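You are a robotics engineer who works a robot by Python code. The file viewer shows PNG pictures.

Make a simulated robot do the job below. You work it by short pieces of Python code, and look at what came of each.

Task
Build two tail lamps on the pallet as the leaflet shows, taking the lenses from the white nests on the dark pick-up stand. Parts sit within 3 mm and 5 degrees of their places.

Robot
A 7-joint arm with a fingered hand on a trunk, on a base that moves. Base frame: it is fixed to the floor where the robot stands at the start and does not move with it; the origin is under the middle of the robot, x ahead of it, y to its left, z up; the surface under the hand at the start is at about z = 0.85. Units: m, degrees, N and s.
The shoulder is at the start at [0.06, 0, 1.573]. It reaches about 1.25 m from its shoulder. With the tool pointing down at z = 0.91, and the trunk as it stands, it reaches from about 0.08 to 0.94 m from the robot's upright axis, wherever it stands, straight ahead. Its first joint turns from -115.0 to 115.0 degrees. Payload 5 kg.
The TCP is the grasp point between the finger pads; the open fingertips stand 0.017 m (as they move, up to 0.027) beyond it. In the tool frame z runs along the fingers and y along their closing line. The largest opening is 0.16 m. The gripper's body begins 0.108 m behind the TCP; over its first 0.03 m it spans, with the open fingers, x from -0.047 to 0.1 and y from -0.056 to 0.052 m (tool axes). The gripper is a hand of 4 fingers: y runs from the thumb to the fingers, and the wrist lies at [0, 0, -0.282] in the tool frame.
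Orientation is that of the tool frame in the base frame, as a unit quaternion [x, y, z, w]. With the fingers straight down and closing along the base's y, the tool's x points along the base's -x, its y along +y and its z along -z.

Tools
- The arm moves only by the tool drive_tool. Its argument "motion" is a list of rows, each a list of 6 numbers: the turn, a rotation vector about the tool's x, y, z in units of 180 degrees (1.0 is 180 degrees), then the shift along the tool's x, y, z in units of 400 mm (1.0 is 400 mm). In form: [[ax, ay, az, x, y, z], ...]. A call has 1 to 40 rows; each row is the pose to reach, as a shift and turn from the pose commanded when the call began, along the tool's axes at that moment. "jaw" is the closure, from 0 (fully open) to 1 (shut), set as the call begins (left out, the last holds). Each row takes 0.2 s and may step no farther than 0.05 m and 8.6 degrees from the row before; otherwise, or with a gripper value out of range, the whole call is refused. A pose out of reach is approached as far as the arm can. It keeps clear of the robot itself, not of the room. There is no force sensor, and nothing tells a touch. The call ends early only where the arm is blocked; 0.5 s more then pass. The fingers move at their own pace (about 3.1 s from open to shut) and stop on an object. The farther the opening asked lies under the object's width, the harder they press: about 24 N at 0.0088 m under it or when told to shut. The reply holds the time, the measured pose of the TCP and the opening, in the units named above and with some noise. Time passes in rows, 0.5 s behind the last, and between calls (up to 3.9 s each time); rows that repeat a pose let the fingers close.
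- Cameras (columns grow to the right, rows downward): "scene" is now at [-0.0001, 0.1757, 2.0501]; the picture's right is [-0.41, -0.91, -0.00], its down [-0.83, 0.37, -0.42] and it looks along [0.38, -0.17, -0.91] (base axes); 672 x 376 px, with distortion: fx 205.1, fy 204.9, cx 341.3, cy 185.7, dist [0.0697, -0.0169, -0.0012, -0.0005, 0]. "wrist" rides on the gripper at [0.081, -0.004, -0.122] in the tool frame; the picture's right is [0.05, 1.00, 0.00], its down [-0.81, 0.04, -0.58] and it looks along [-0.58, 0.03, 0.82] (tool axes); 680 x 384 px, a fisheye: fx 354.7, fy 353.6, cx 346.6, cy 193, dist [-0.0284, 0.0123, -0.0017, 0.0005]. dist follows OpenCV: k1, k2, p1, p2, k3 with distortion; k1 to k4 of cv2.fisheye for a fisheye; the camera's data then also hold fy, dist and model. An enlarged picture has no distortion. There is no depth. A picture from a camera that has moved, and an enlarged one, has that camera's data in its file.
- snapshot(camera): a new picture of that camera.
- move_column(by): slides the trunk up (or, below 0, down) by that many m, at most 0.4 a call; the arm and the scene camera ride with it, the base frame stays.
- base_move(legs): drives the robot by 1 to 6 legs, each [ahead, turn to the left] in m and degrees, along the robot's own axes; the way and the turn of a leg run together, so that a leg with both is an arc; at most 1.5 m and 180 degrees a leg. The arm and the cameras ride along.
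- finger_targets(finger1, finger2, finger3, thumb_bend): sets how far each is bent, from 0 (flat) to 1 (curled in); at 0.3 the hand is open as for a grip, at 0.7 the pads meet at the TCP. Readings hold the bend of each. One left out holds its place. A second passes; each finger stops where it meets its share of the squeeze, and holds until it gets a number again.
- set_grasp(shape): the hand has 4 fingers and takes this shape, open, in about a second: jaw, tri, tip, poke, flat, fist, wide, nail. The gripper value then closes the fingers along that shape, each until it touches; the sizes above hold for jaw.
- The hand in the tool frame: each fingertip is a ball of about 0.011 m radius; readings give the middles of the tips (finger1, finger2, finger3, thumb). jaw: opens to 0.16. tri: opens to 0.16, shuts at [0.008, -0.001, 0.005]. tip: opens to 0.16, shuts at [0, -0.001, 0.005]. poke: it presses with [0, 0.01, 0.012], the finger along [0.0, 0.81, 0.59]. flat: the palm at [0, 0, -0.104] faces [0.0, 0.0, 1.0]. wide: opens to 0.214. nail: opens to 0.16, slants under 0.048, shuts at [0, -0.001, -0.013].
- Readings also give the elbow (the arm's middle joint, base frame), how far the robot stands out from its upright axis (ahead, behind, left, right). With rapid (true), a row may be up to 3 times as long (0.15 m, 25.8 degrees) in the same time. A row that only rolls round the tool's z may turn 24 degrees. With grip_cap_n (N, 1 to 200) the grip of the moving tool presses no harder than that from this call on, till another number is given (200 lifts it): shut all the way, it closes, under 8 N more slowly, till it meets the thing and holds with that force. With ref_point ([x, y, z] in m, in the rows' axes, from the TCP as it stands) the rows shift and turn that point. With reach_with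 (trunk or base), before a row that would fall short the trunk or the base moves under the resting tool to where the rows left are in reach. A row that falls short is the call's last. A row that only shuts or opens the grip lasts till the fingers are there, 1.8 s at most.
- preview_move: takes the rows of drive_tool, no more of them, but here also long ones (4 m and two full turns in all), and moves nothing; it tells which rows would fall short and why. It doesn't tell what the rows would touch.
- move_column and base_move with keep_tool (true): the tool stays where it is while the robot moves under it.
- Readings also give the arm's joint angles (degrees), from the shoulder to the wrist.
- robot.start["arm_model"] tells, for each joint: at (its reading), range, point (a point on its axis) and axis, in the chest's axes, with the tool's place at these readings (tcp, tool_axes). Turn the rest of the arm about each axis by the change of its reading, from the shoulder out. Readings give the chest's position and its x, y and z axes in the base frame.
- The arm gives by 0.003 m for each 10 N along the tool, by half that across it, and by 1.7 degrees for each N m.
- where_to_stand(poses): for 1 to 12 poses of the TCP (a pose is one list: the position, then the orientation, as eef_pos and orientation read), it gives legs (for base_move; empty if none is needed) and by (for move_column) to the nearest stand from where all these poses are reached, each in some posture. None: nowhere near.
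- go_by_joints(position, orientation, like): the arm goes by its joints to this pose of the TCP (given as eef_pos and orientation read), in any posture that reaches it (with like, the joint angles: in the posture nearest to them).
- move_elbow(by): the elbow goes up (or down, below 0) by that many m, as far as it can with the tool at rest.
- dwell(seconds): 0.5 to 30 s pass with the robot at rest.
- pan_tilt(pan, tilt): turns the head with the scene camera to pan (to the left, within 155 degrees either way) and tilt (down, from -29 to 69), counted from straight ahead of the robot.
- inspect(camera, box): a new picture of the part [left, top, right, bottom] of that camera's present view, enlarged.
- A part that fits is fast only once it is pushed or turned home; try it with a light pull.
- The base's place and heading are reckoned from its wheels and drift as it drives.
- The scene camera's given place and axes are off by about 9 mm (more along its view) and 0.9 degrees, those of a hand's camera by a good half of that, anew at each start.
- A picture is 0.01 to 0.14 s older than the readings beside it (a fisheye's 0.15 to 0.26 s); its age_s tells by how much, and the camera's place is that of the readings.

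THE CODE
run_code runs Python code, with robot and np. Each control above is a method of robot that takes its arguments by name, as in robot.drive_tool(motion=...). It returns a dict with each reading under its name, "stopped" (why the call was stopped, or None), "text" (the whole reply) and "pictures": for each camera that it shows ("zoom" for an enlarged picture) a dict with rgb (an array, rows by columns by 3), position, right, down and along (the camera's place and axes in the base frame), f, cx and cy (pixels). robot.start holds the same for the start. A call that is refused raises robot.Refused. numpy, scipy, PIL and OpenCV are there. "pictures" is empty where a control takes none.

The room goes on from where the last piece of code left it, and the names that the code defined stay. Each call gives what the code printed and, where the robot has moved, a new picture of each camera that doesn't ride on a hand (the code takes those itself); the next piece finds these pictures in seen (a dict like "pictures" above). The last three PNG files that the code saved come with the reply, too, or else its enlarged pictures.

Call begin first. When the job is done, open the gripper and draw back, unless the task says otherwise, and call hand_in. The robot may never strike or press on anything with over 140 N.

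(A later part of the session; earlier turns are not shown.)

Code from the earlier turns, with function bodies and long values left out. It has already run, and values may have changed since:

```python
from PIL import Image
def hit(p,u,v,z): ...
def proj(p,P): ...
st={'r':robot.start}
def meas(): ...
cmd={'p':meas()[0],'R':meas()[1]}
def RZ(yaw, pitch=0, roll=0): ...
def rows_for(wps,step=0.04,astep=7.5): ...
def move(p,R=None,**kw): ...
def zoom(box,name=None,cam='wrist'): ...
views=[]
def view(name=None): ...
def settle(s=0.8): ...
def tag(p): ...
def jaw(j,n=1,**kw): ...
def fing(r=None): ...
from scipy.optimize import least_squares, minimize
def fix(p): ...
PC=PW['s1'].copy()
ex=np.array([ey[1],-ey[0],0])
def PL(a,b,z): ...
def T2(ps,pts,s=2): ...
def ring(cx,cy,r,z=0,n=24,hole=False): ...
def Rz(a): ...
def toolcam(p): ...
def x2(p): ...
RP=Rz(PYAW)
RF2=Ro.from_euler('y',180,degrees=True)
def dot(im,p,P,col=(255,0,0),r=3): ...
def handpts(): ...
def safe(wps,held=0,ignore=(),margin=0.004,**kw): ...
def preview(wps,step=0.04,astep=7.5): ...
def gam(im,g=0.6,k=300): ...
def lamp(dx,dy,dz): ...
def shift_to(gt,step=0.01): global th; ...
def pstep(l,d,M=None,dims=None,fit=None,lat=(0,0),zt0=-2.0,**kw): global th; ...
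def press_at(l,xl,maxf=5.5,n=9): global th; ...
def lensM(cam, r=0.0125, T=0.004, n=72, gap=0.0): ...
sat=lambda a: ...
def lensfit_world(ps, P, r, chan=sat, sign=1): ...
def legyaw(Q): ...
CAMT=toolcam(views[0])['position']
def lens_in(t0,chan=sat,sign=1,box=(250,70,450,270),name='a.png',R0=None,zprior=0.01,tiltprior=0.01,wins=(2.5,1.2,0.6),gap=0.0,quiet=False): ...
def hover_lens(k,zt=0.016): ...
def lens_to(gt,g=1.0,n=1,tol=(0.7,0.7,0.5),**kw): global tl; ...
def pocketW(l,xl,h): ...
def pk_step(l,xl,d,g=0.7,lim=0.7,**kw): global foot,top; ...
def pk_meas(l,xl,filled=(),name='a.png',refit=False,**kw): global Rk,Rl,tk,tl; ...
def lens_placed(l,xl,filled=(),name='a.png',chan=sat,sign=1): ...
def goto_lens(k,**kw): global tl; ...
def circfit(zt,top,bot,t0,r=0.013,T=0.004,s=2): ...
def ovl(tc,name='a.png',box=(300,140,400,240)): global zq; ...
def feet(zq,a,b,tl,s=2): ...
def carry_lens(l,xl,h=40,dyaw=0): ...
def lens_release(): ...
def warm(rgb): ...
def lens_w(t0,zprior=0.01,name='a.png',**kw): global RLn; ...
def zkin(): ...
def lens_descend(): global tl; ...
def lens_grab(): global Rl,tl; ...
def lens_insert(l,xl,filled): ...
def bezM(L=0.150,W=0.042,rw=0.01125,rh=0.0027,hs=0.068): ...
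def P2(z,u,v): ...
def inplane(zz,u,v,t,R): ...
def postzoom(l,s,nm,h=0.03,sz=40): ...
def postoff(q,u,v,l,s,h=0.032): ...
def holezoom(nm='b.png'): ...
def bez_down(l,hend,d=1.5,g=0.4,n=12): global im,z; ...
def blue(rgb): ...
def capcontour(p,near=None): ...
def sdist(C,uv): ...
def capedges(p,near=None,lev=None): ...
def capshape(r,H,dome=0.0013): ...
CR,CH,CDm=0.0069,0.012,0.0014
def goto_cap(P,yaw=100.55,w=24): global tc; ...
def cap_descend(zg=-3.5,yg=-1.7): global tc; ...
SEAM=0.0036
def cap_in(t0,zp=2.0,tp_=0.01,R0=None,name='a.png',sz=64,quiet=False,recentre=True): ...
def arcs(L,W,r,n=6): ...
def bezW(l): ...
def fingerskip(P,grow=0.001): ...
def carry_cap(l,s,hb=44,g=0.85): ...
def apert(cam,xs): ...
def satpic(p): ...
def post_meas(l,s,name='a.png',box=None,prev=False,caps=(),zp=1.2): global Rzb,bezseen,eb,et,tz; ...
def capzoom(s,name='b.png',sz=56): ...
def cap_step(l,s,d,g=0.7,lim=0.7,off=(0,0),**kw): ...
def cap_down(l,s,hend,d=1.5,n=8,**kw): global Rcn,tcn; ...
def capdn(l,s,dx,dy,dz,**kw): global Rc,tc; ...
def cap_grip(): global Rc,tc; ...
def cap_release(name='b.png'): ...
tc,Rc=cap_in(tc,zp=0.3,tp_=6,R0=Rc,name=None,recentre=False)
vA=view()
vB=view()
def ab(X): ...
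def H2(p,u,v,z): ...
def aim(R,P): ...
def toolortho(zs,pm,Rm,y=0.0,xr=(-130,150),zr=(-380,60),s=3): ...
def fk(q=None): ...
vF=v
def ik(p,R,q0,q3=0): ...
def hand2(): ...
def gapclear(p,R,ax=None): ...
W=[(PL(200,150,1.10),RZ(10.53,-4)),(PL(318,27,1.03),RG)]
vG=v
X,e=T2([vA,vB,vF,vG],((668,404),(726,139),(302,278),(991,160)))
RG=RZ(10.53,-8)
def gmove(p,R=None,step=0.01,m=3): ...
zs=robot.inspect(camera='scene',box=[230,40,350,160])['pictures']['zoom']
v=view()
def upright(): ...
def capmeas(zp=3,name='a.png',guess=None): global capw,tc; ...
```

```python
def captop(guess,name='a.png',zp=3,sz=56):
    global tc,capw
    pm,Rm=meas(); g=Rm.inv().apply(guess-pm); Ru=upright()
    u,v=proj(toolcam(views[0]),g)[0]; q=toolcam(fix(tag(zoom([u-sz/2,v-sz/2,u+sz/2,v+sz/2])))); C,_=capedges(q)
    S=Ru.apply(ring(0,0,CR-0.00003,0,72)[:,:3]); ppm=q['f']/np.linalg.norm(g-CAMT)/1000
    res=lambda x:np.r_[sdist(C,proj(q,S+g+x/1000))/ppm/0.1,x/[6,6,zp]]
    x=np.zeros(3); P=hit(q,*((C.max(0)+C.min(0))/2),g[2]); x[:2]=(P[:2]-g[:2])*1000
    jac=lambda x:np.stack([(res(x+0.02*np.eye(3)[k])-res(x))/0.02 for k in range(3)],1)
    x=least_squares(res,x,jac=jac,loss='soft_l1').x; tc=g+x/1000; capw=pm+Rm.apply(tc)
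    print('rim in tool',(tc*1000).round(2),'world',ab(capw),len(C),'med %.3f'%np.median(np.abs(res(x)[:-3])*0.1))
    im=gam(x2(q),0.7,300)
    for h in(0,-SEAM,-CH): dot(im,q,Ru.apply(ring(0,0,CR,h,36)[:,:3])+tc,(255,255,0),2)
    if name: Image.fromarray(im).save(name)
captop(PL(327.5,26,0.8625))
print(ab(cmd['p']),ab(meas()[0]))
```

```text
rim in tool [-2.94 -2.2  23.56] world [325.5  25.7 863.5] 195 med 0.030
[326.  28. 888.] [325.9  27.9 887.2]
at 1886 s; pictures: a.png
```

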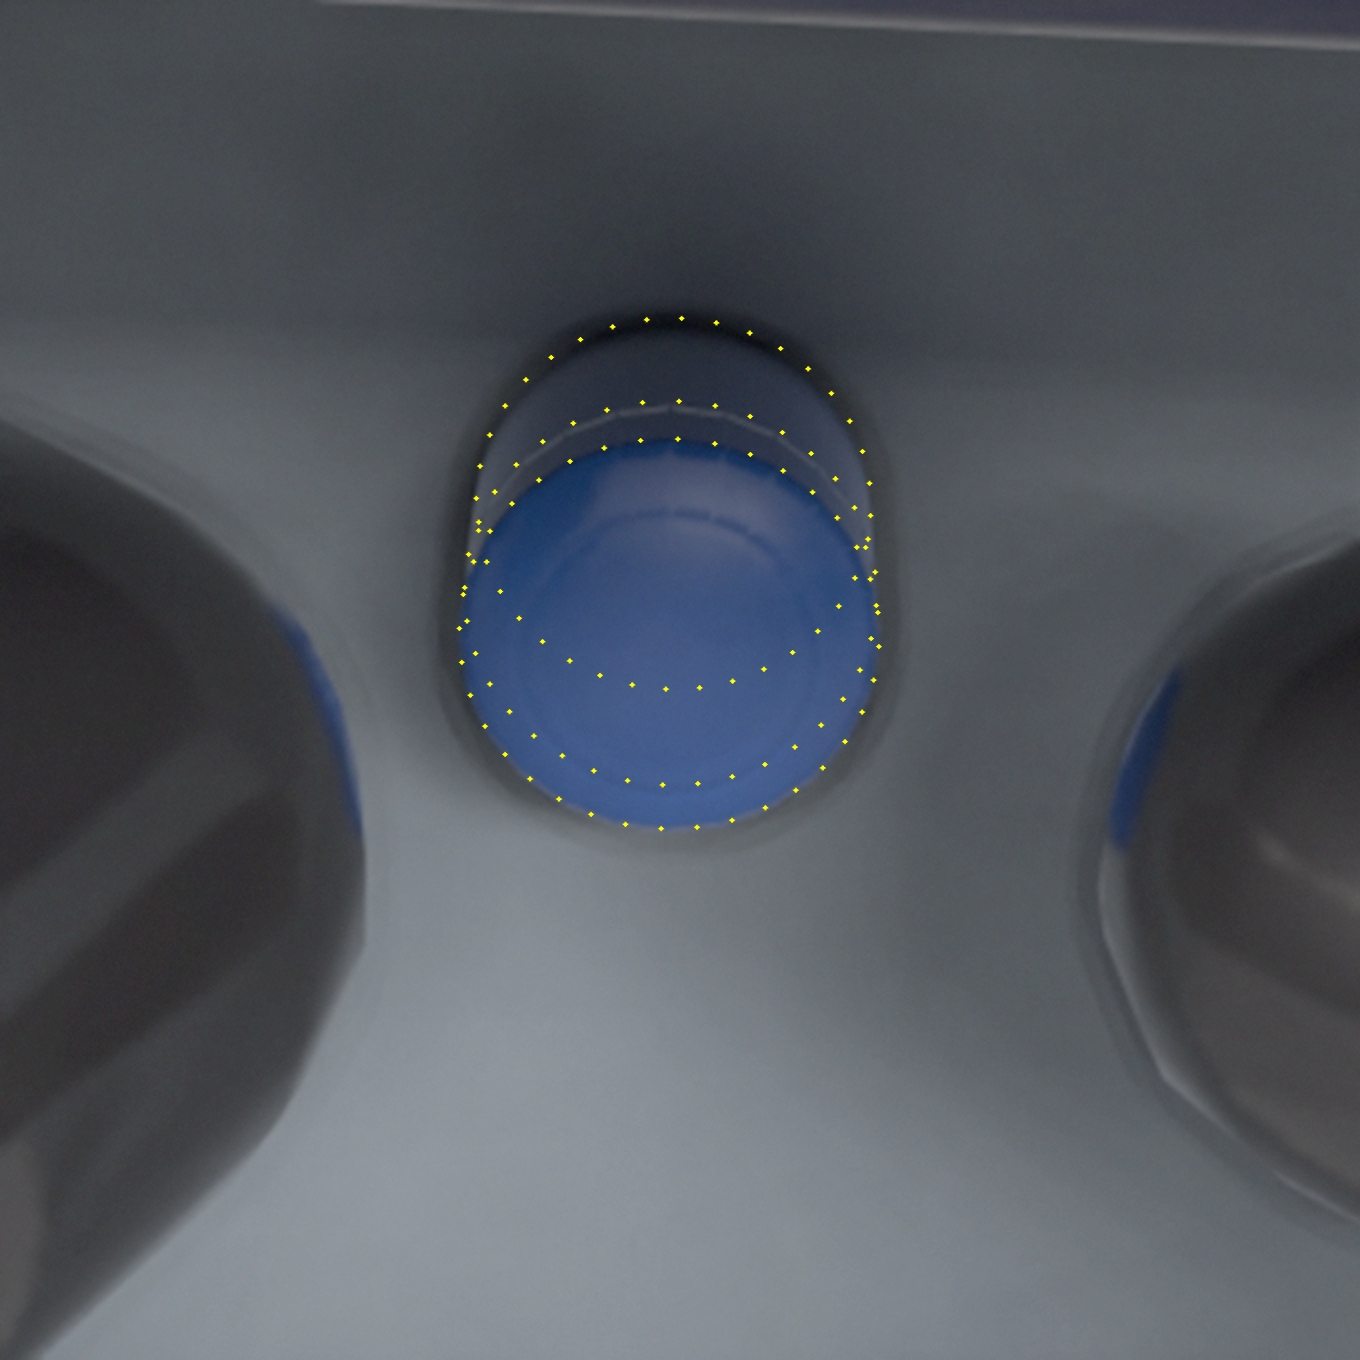

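```python
def toward(gt,g=1.0):
    d=tc-np.array(gt)/1000; gmove(cmd['p']+cmd['R'].apply(d)*g,step=0.004)
RU=upright(); up=RU.apply([0,0,1])
gt=np.array([0,-1.5,6.5]); toward(gt-up*5.5); captop(capw,zp=1); fing()
```

```text
at [326.7  28.3 875.3] err [-0.1  1.  -0.9] [-0.06 -0.06  0.06] {'nest': 12.3, 'stand': 16.0, 'wall_hand': 10.9, 'wall_wrist': 14.1}
rim in tool [-1.48 -1.42 12.61] world [326.4  26.8 862.6] 203 med 0.025
1888.0 tip w 0.0227 bend [0.01, 0.65, 0.01, 0.64] tips [[29.7, 124.7, -15.2], [-0.2, 21.9, 6.2], [-29.9, 124.2, -14.8], [0.1, -24.7, 4.0]]
at 1888 s; pictures: scene, a.png
```

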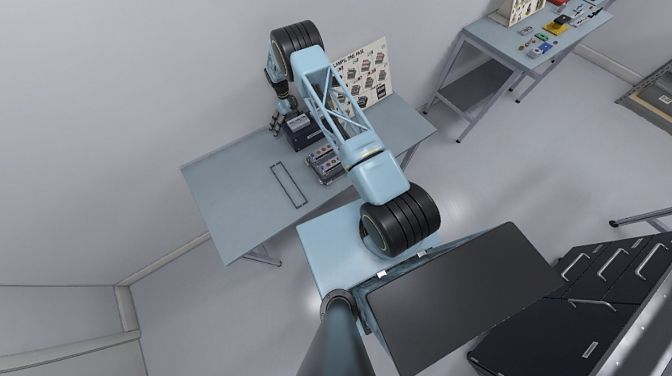

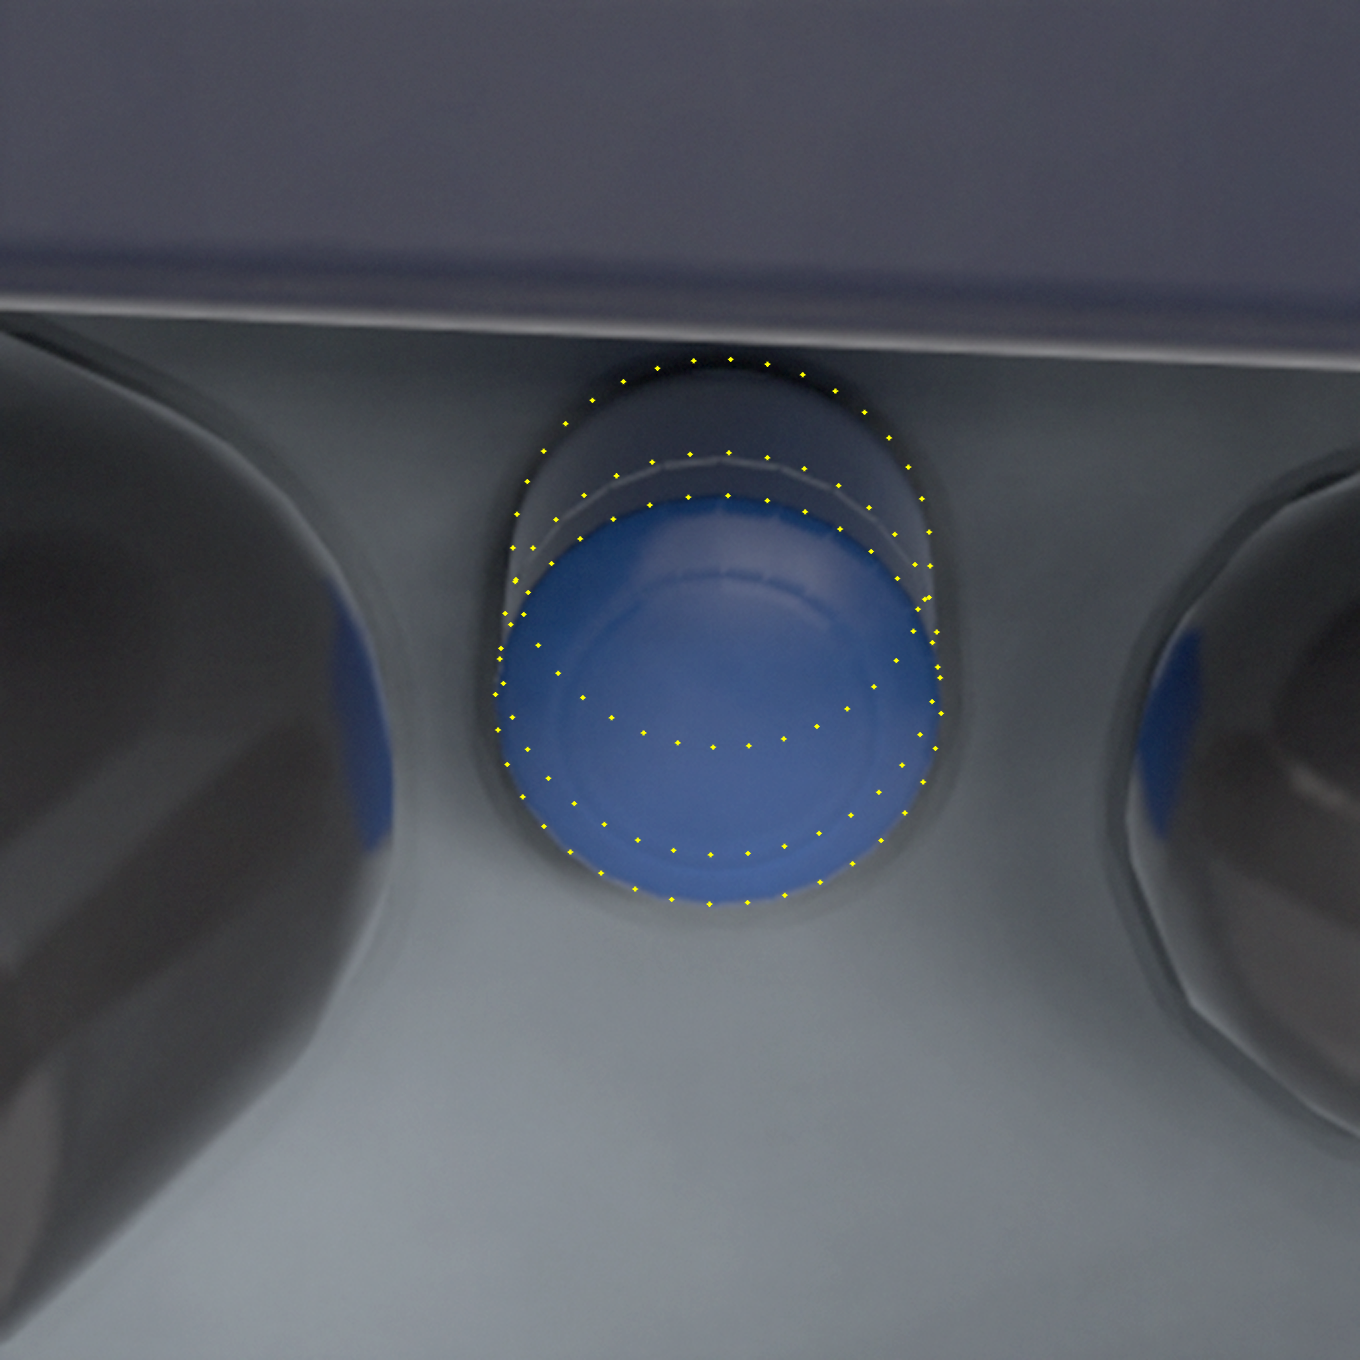

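```python
gt=np.array([0,-0.4,6.6]); toward(gt); fing()
def gz(name='a.png',sz=70):
    u,v=proj(toolcam(views[0]),np.array([0,-0.0004,0.0066]))[0]; q=toolcam(fix(tag(zoom([u-sz/2,v-sz/2,u+sz/2,v+sz/2])))); im=gam(x2(q),0.7,300)
    dot(im,q,upright().apply(ring(0,0,CR,0,36)[:,:3])+gt/1000,(255,255,0),2); Image.fromarray(im).save(name)
gz()
zs=robot.inspect(camera='scene',box=[265,90,325,140])['pictures']['zoom']; Image.fromarray(gam(zs['rgb'],0.75,255)).resize((1344,756),Image.BICUBIC).save('b.png')
```

```text
at [327.2  25.5 869.6] err [ 0.1 -0.7 -0.4] [-0.06 -0.06  0.06] {'nest': 6.6, 'stand': 15.6, 'wall_hand': 10.4, 'wall_wrist': 13.5}
1889.5 tip w 0.0227 bend [0.01, 0.65, 0.01, 0.64] tips [[29.7, 124.7, -15.2], [-0.2, 21.9, 6.2], [-29.9, 124.2, -14.8], [0.1, -24.7, 4.0]]
at 1890 s; pictures: scene, a.png, b.png
```

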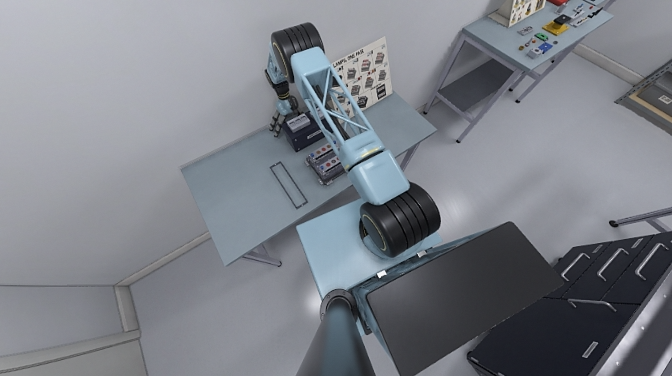

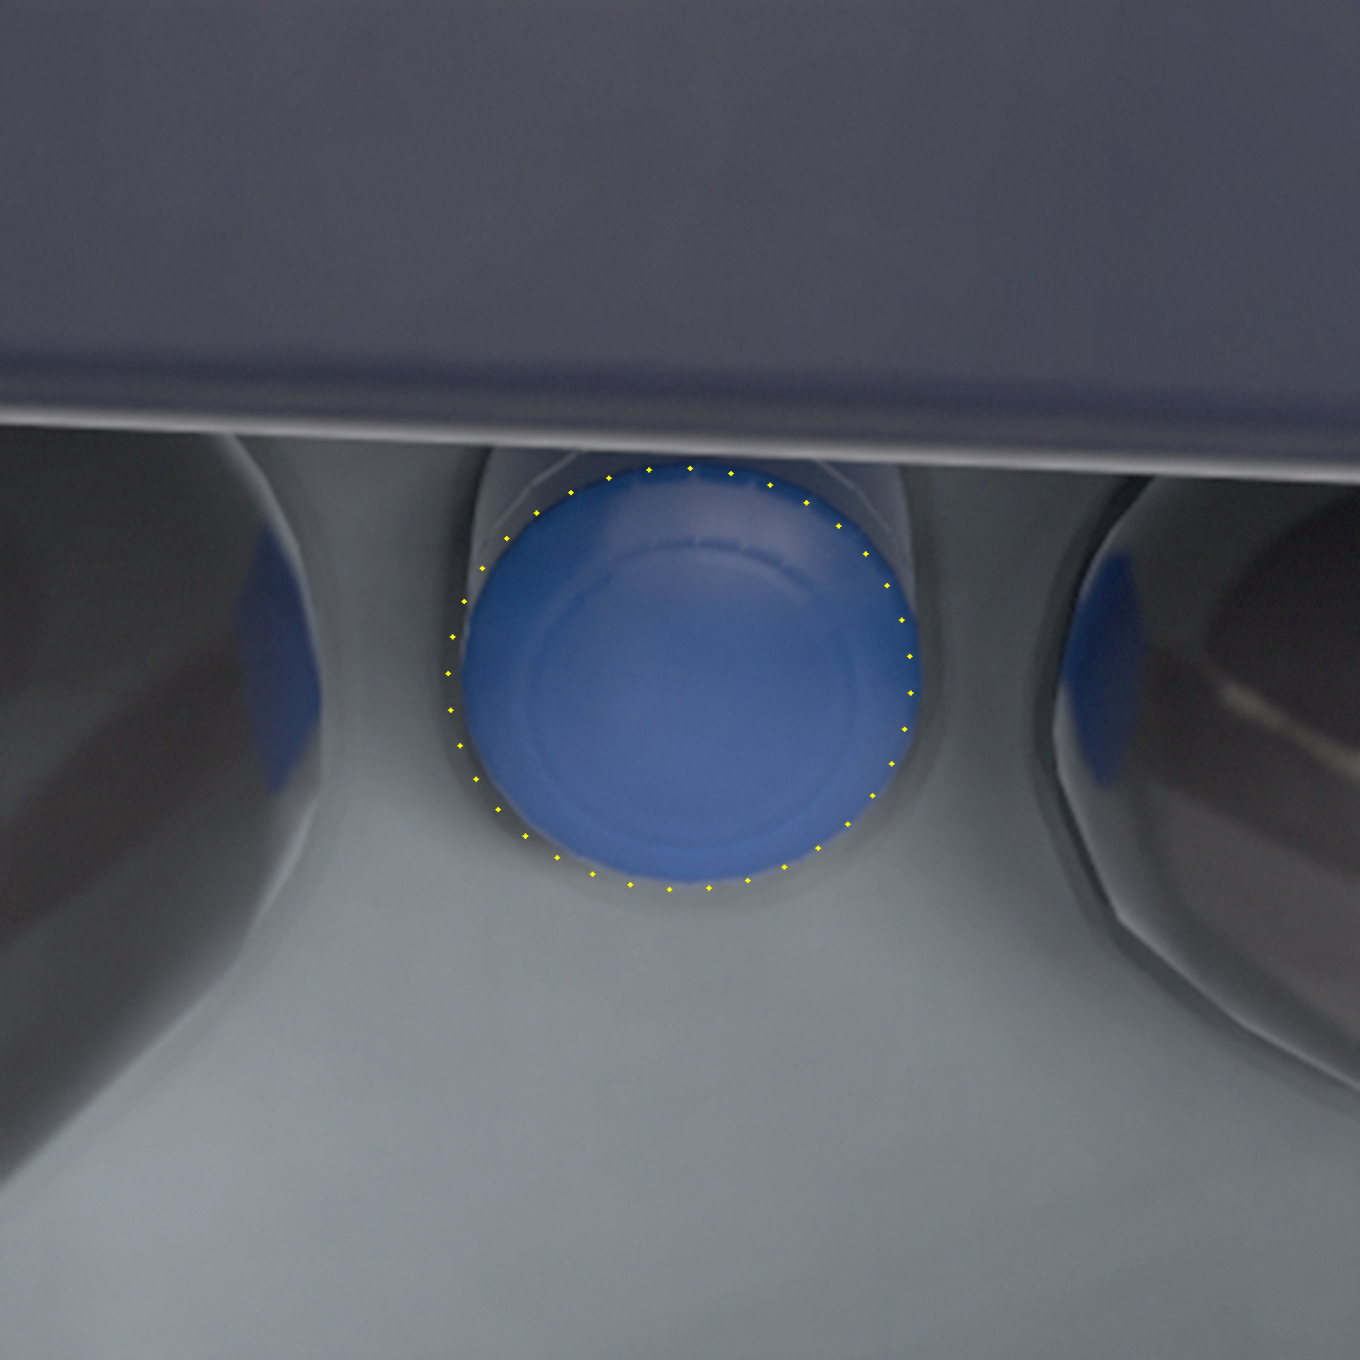

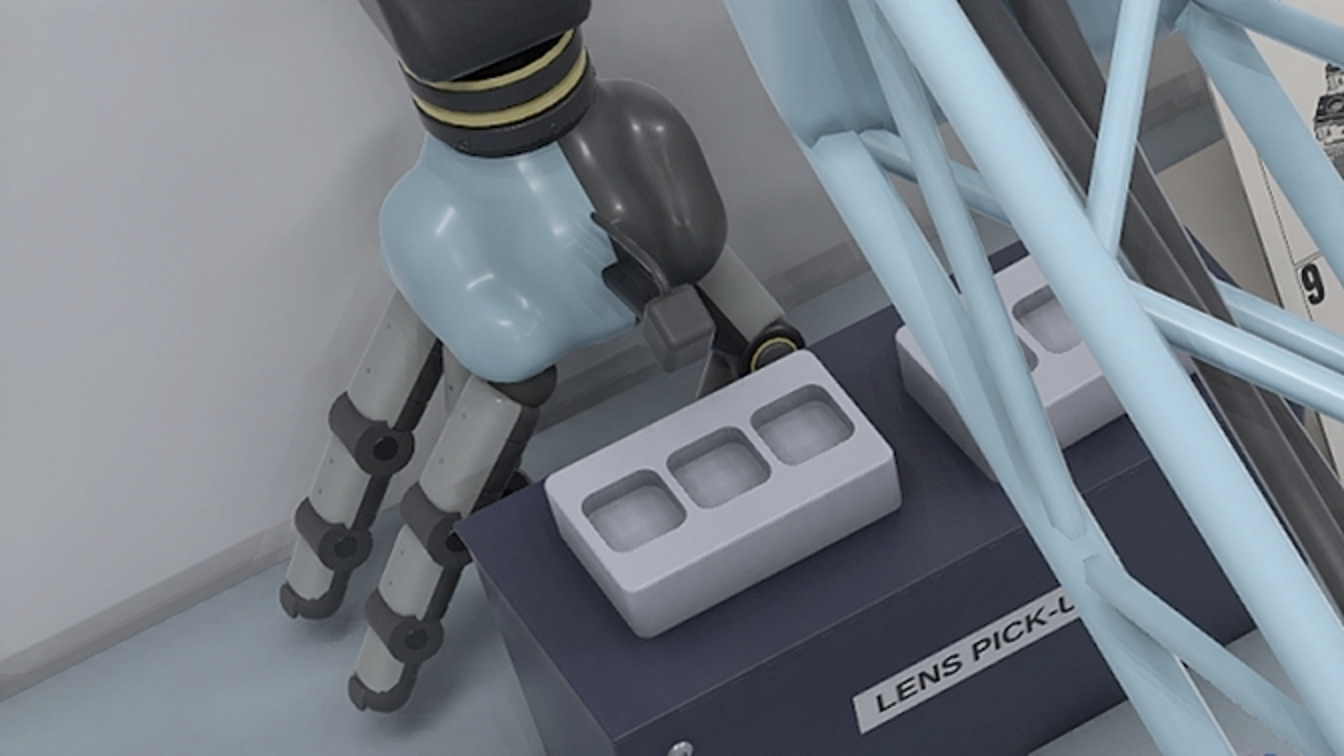

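```python
gmove(cmd['p']+[0,0,-0.0013],step=0.003); fing()
jaw(1,3,grip_cap_n=1.5); settle(1.5); fing(); gz('a.png')
gmove(cmd['p']+[0,0,0.005],step=0.002); fing(); gz('b.png')
```

```text
at [327.5  25.5 869.5] err [ 0.4 -0.7  0.8] [-0.17 -0.07  0.07] {'nest': 6.6, 'stand': 15.9, 'wall_hand': 10.1, 'wall_wrist': 13.3}
1890.7 tip w 0.0213 bend [0.01, 0.65, 0.01, 0.65] tips [[29.7, 124.7, -15.2], [-0.2, 21.9, 6.2], [-29.9, 124.2, -14.8], [-0.1, -23.1, 4.1]]
1893.3 tip w 0.0108 bend [0.07, 0.68, 0.07, 0.67] tips [[29.6, 117.8, -9.8], [0.2, 14.8, 6.7], [-30.4, 118.3, -10.2], [0.7, -19.0, 4.2]]
at [327.4  26.2 875.1] err [ 0.2 -0.   1.4] [0.04 0.07 0.05] {'nest': 12.3, 'stand': 16.2, 'wall_hand': 9.9, 'wall_wrist': 12.9}
1894.8 tip w 0.0108 bend [0.07, 0.68, 0.07, 0.67] tips [[29.6, 117.8, -9.8], [0.2, 14.8, 6.7], [-30.4, 118.3, -10.2], [0.7, -19.0, 4.2]]
at 1895 s; pictures: scene, a.png, b.png
```

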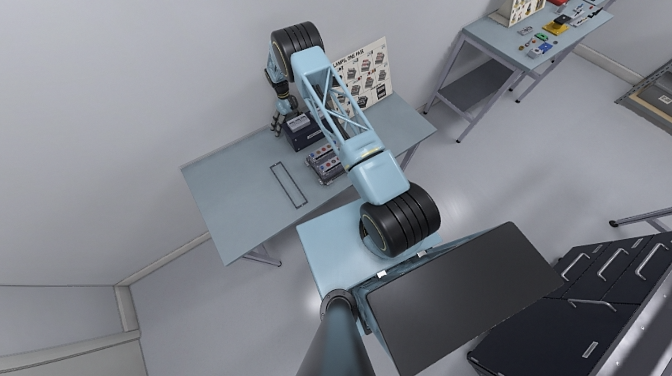

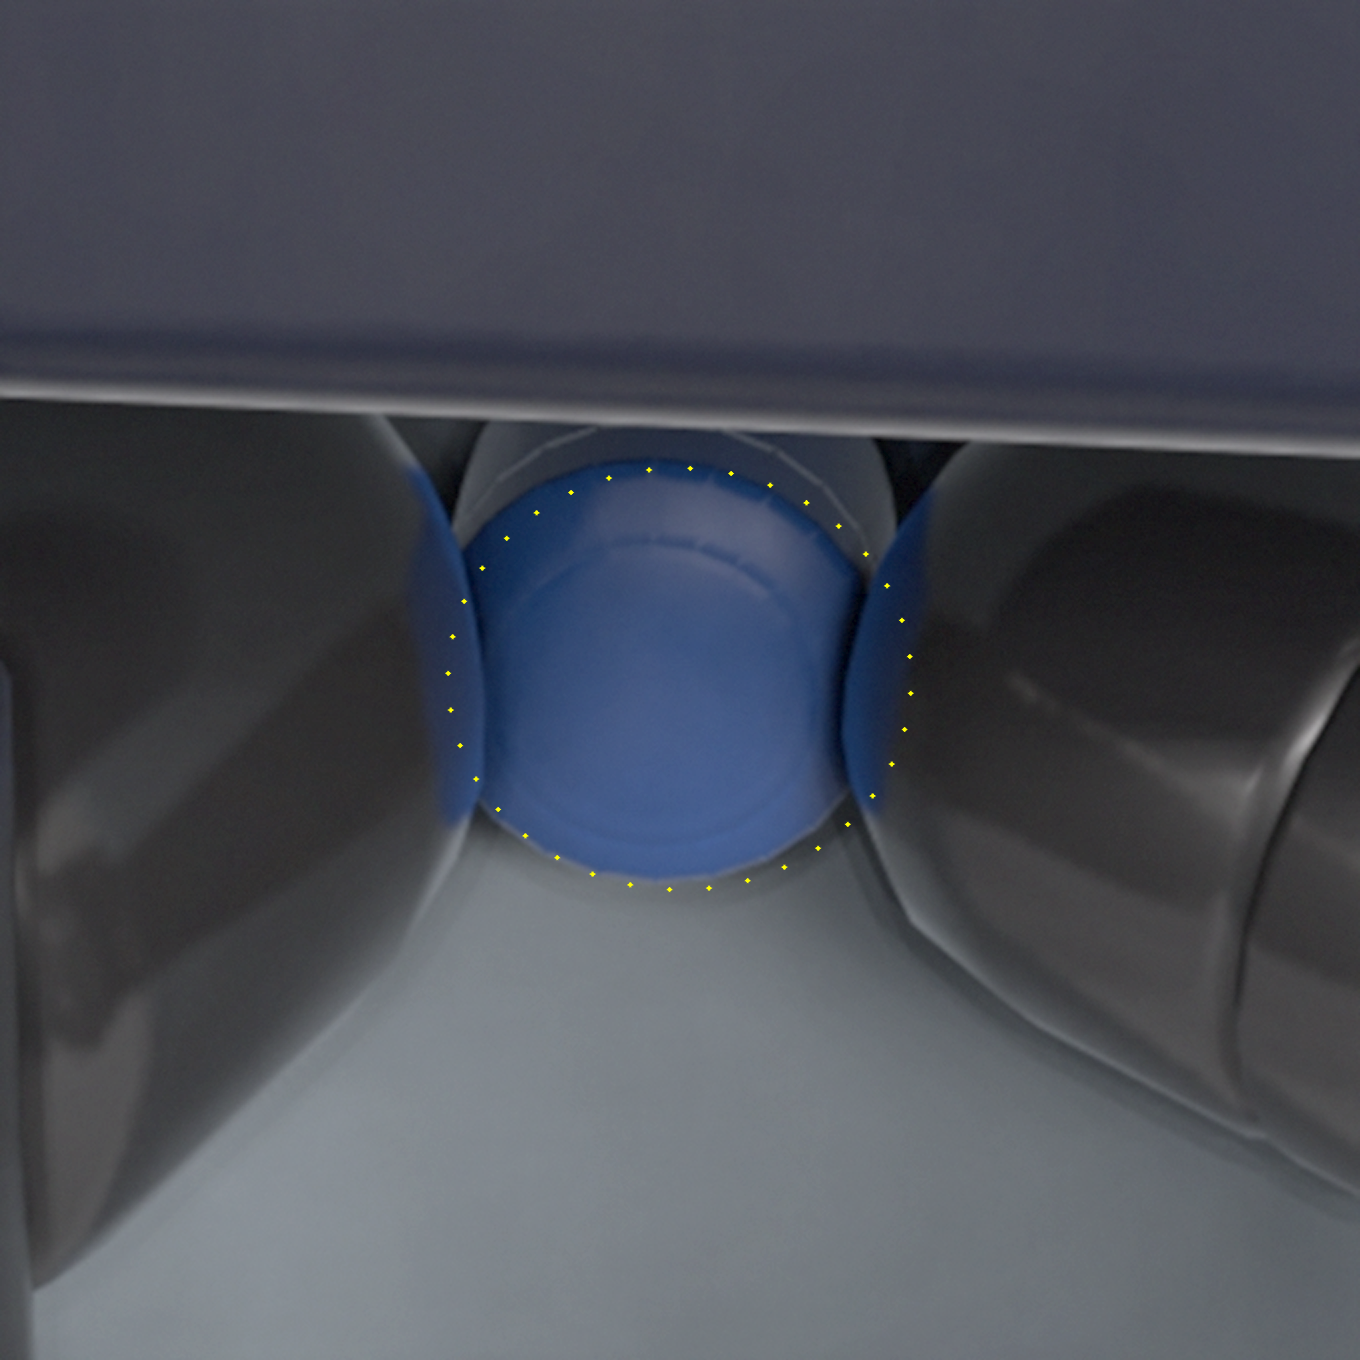

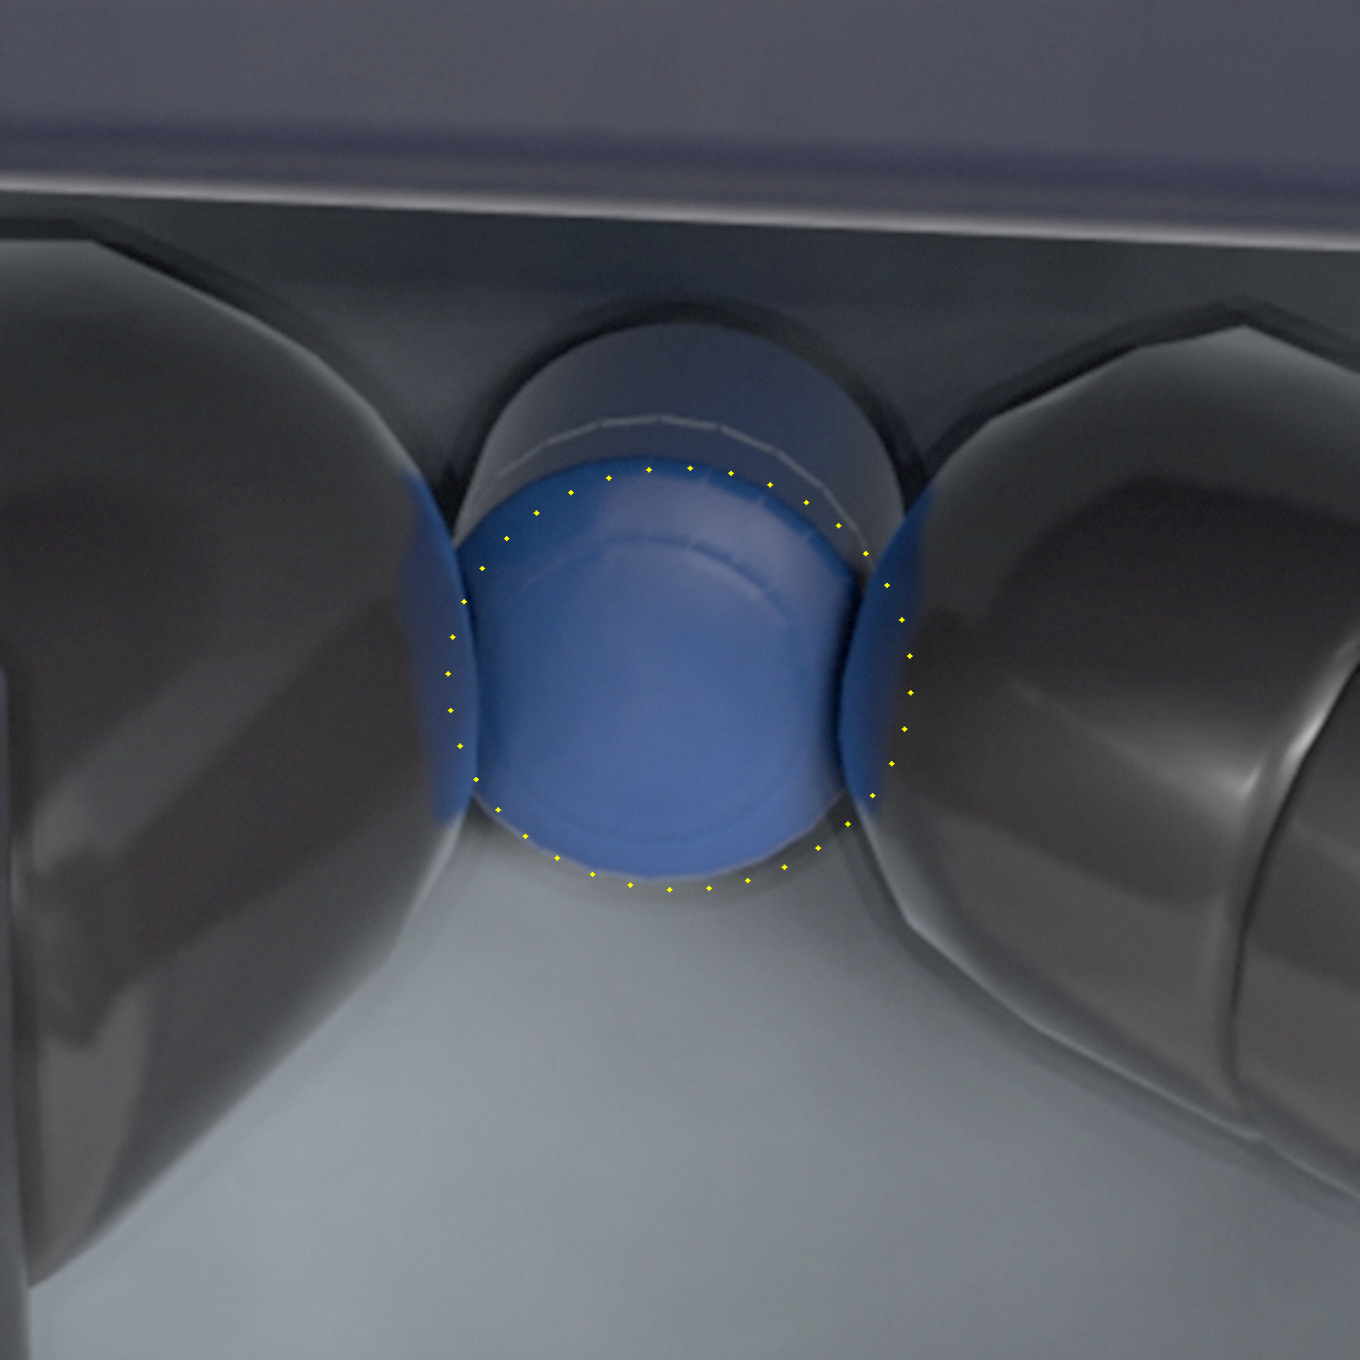

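```python
z0=cmd['p'][2]+0.001
gmove(PL(326,70,z0),step=0.006); gz('a.png'); fing()
gmove(PL(324,160,z0),step=0.008); print(st['r']['joint angles'])
gmove(PL(300,240,z0),step=0.008); gmove(PL(220,340,z0),step=0.008); fing(); gz('b.png'); print(st['r']['joint angles'])
```

```text
at [325.7  70.1 873.6] err [-0.3  0.1 -1.1] [0.04 0.07 0.05] {'nest': 10.7, 'stand': 20.2, 'wall_hand': 11.6, 'wall_wrist': 16.0}
1897.4 tip w 0.0108 bend [0.07, 0.68, 0.07, 0.67] tips [[29.6, 117.8, -9.8], [0.2, 14.8, 6.7], [-30.4, 118.3, -10.2], [0.7, -19.0, 4.2]]
at [324.2 159.2 875.5] err [ 0.4 -0.7  0.8] [0.04 0.07 0.05] {'nest': 37.7, 'stand': 20.7, 'wall_hand': 13.1, 'wall_wrist': 15.1}
[-14.3, 72.8, 1.2, 63.2, -0.8, 52.0, -85.3]
at [300.3 239.  874.6] err [ 0.5 -0.9 -0.1] [-0.06 -0.06  0.06] {'nest': 91.1, 'stand': 57.5, 'wall_hand': 37.2, 'wall_wrist': 36.7}
at [221.8 340.  875. ] err [1.7 0.3 0.3] [-0.06 -0.06  0.06] {'nest': 179.0, 'stand': 152.0, 'wall_hand': 115.8, 'wall_wrist': 111.3}
1908.8 tip w 0.0001 bend [0.08, 0.71, 0.08, 0.7] tips [[30.3, 117.8, -9.2], [-0.3, 8.0, 6.0], [-30.1, 117.9, -8.4], [0.9, -12.3, 4.1]]
[-27.8, 66.5, 1.8, 78.5, 1.1, 42.5, -72.8]
at 1909 s; pictures: scene, a.png, b.png
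```

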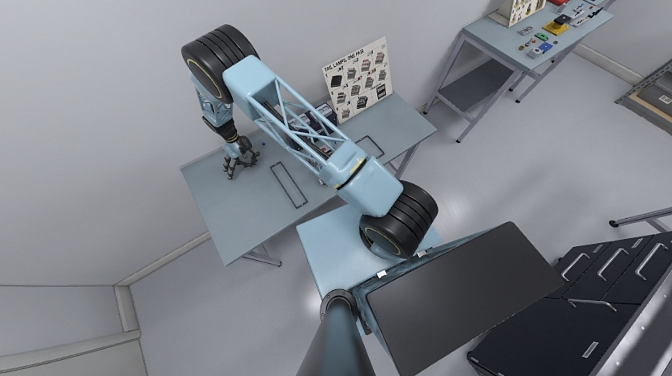

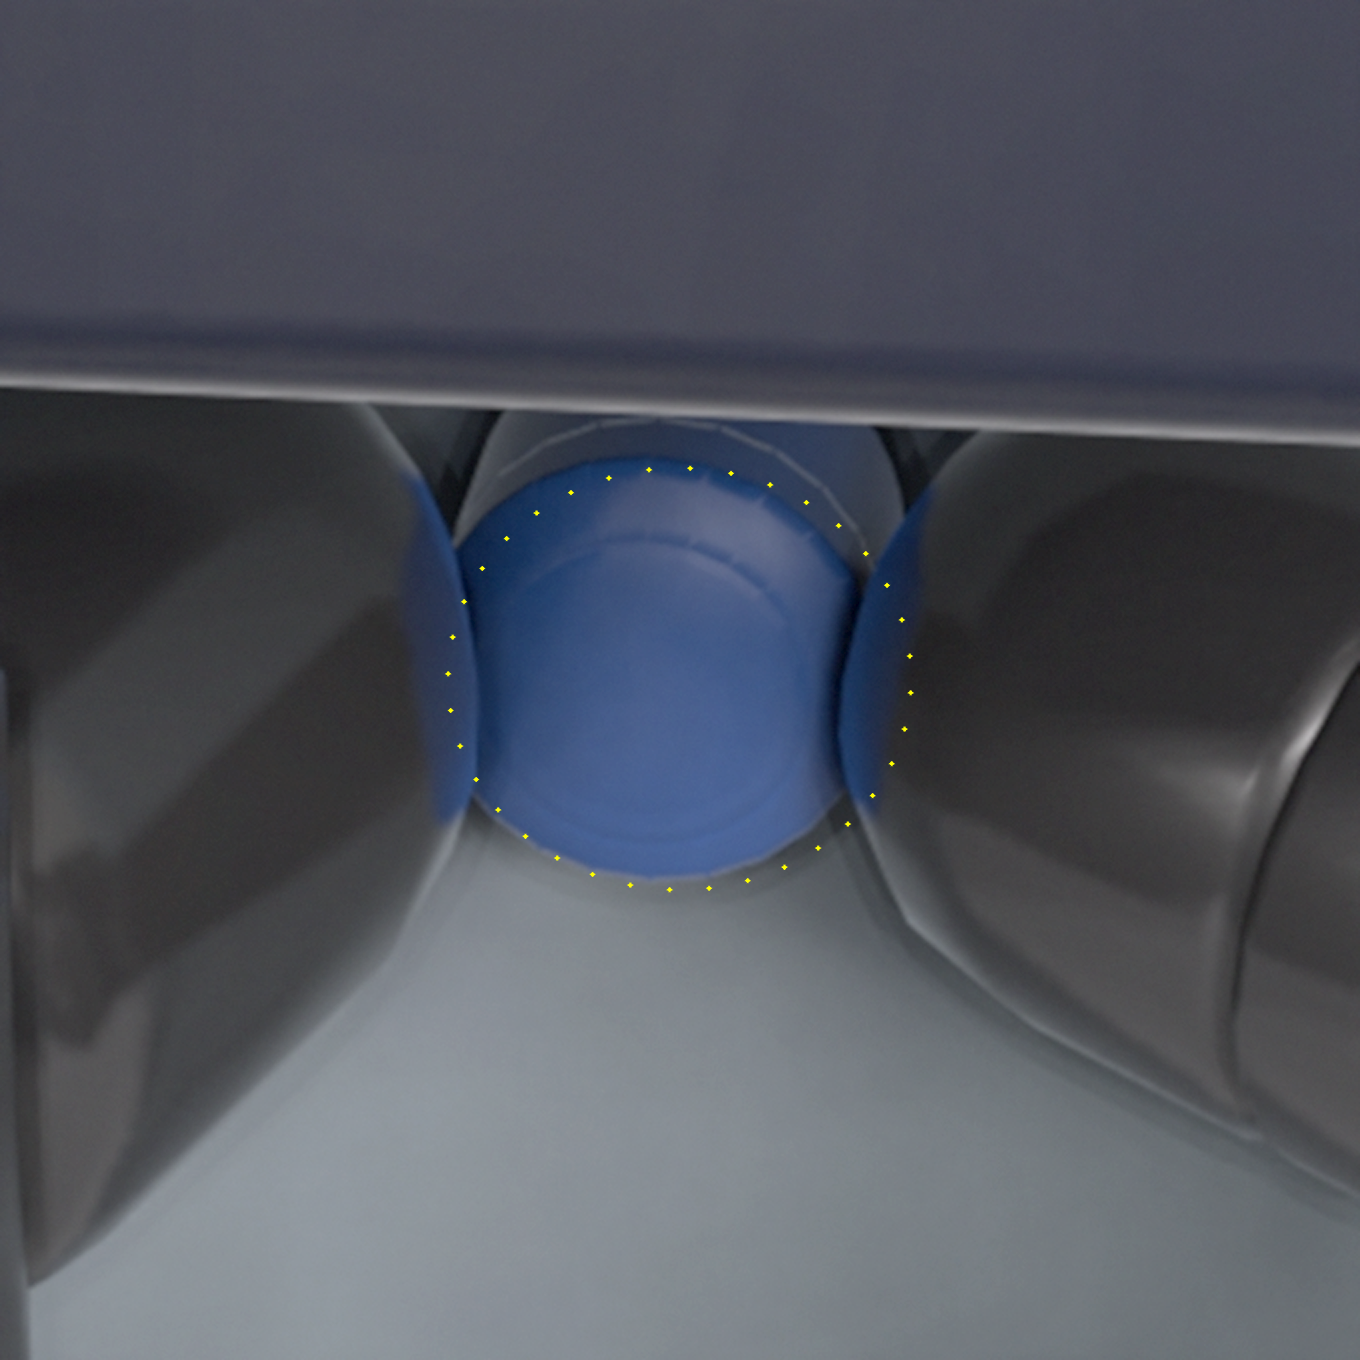

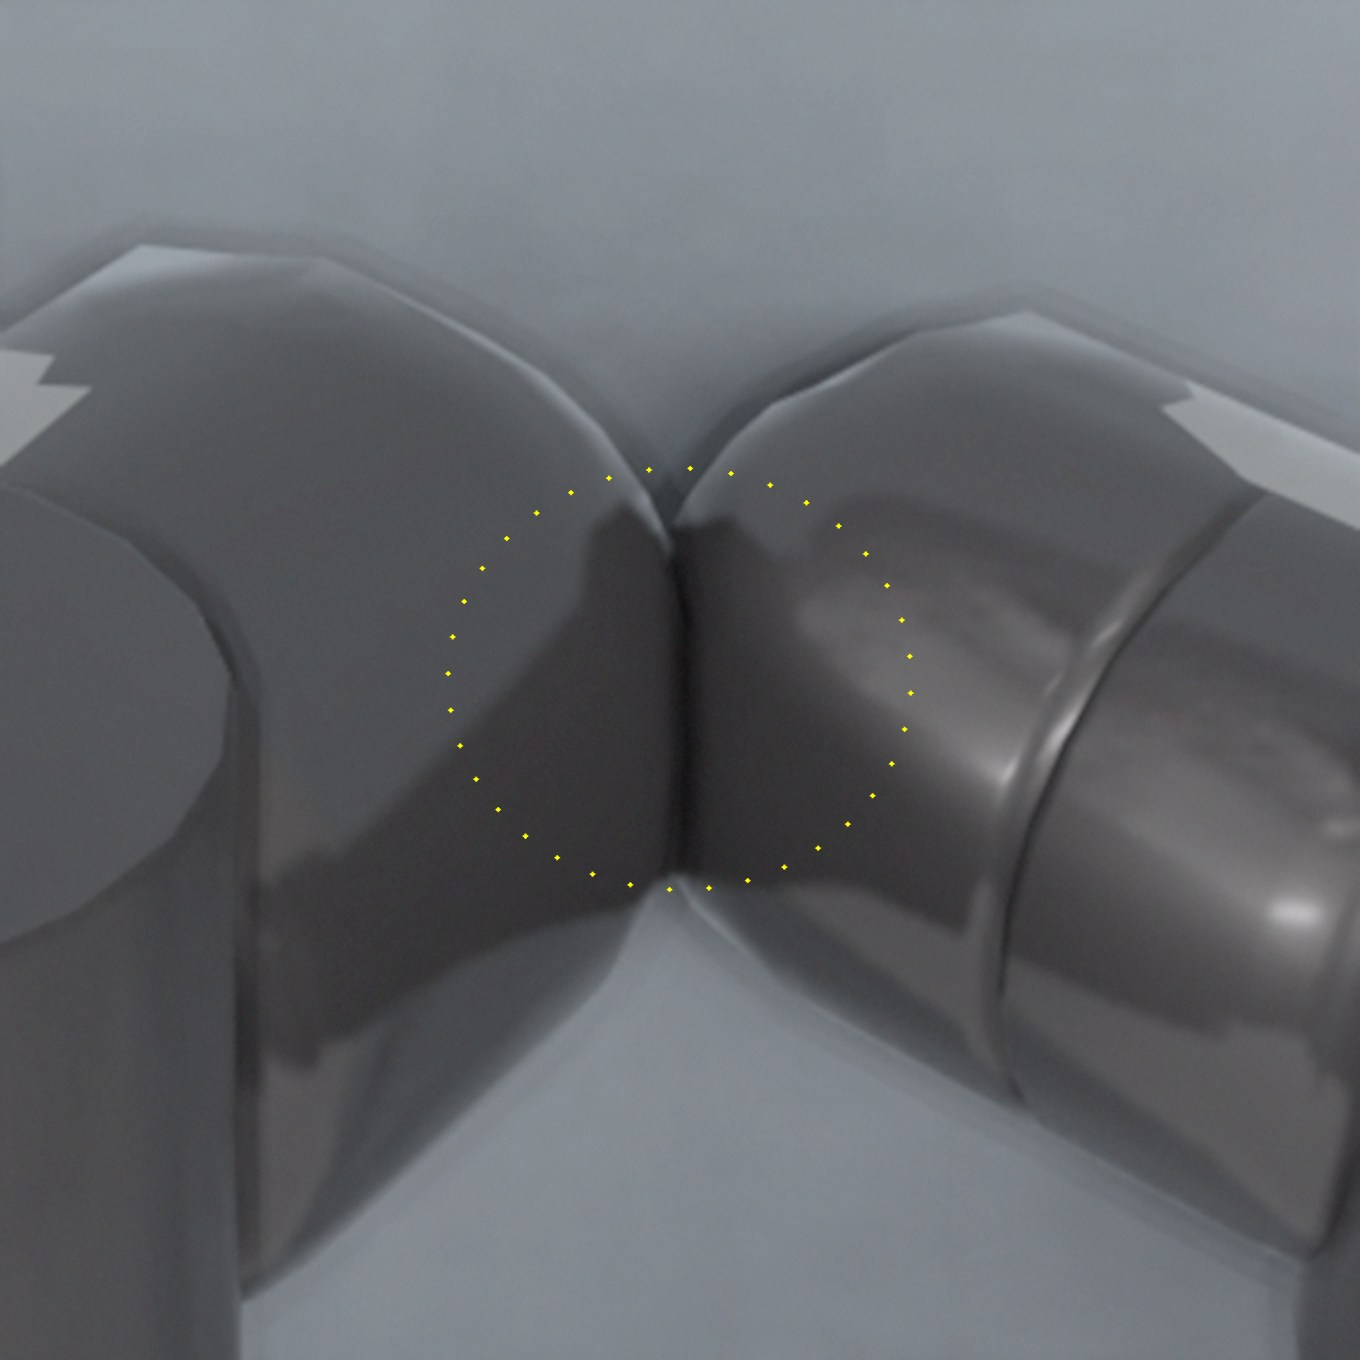

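```python
zs=robot.inspect(camera='scene',box=[235,120,305,170])['pictures']['zoom']; Image.fromarray(gam(zs['rgb'],0.75,255)).resize((1344,756),Image.BICUBIC).save('a.png')
v=view(); Image.fromarray(gam(x2(v),0.75,255)).save('b.png')
move(cmd['p']+[0,0,0.07],step=0.015,verbose=False); jaw(1-60/160,3,grip_cap_n=5); settle(1.5)
vH=view(); Image.fromarray(gam(x2(vH),0.75,255)).save('c.png')
```

```text
at 1913 s; pictures: scene, a.png, b.png, c.png
```

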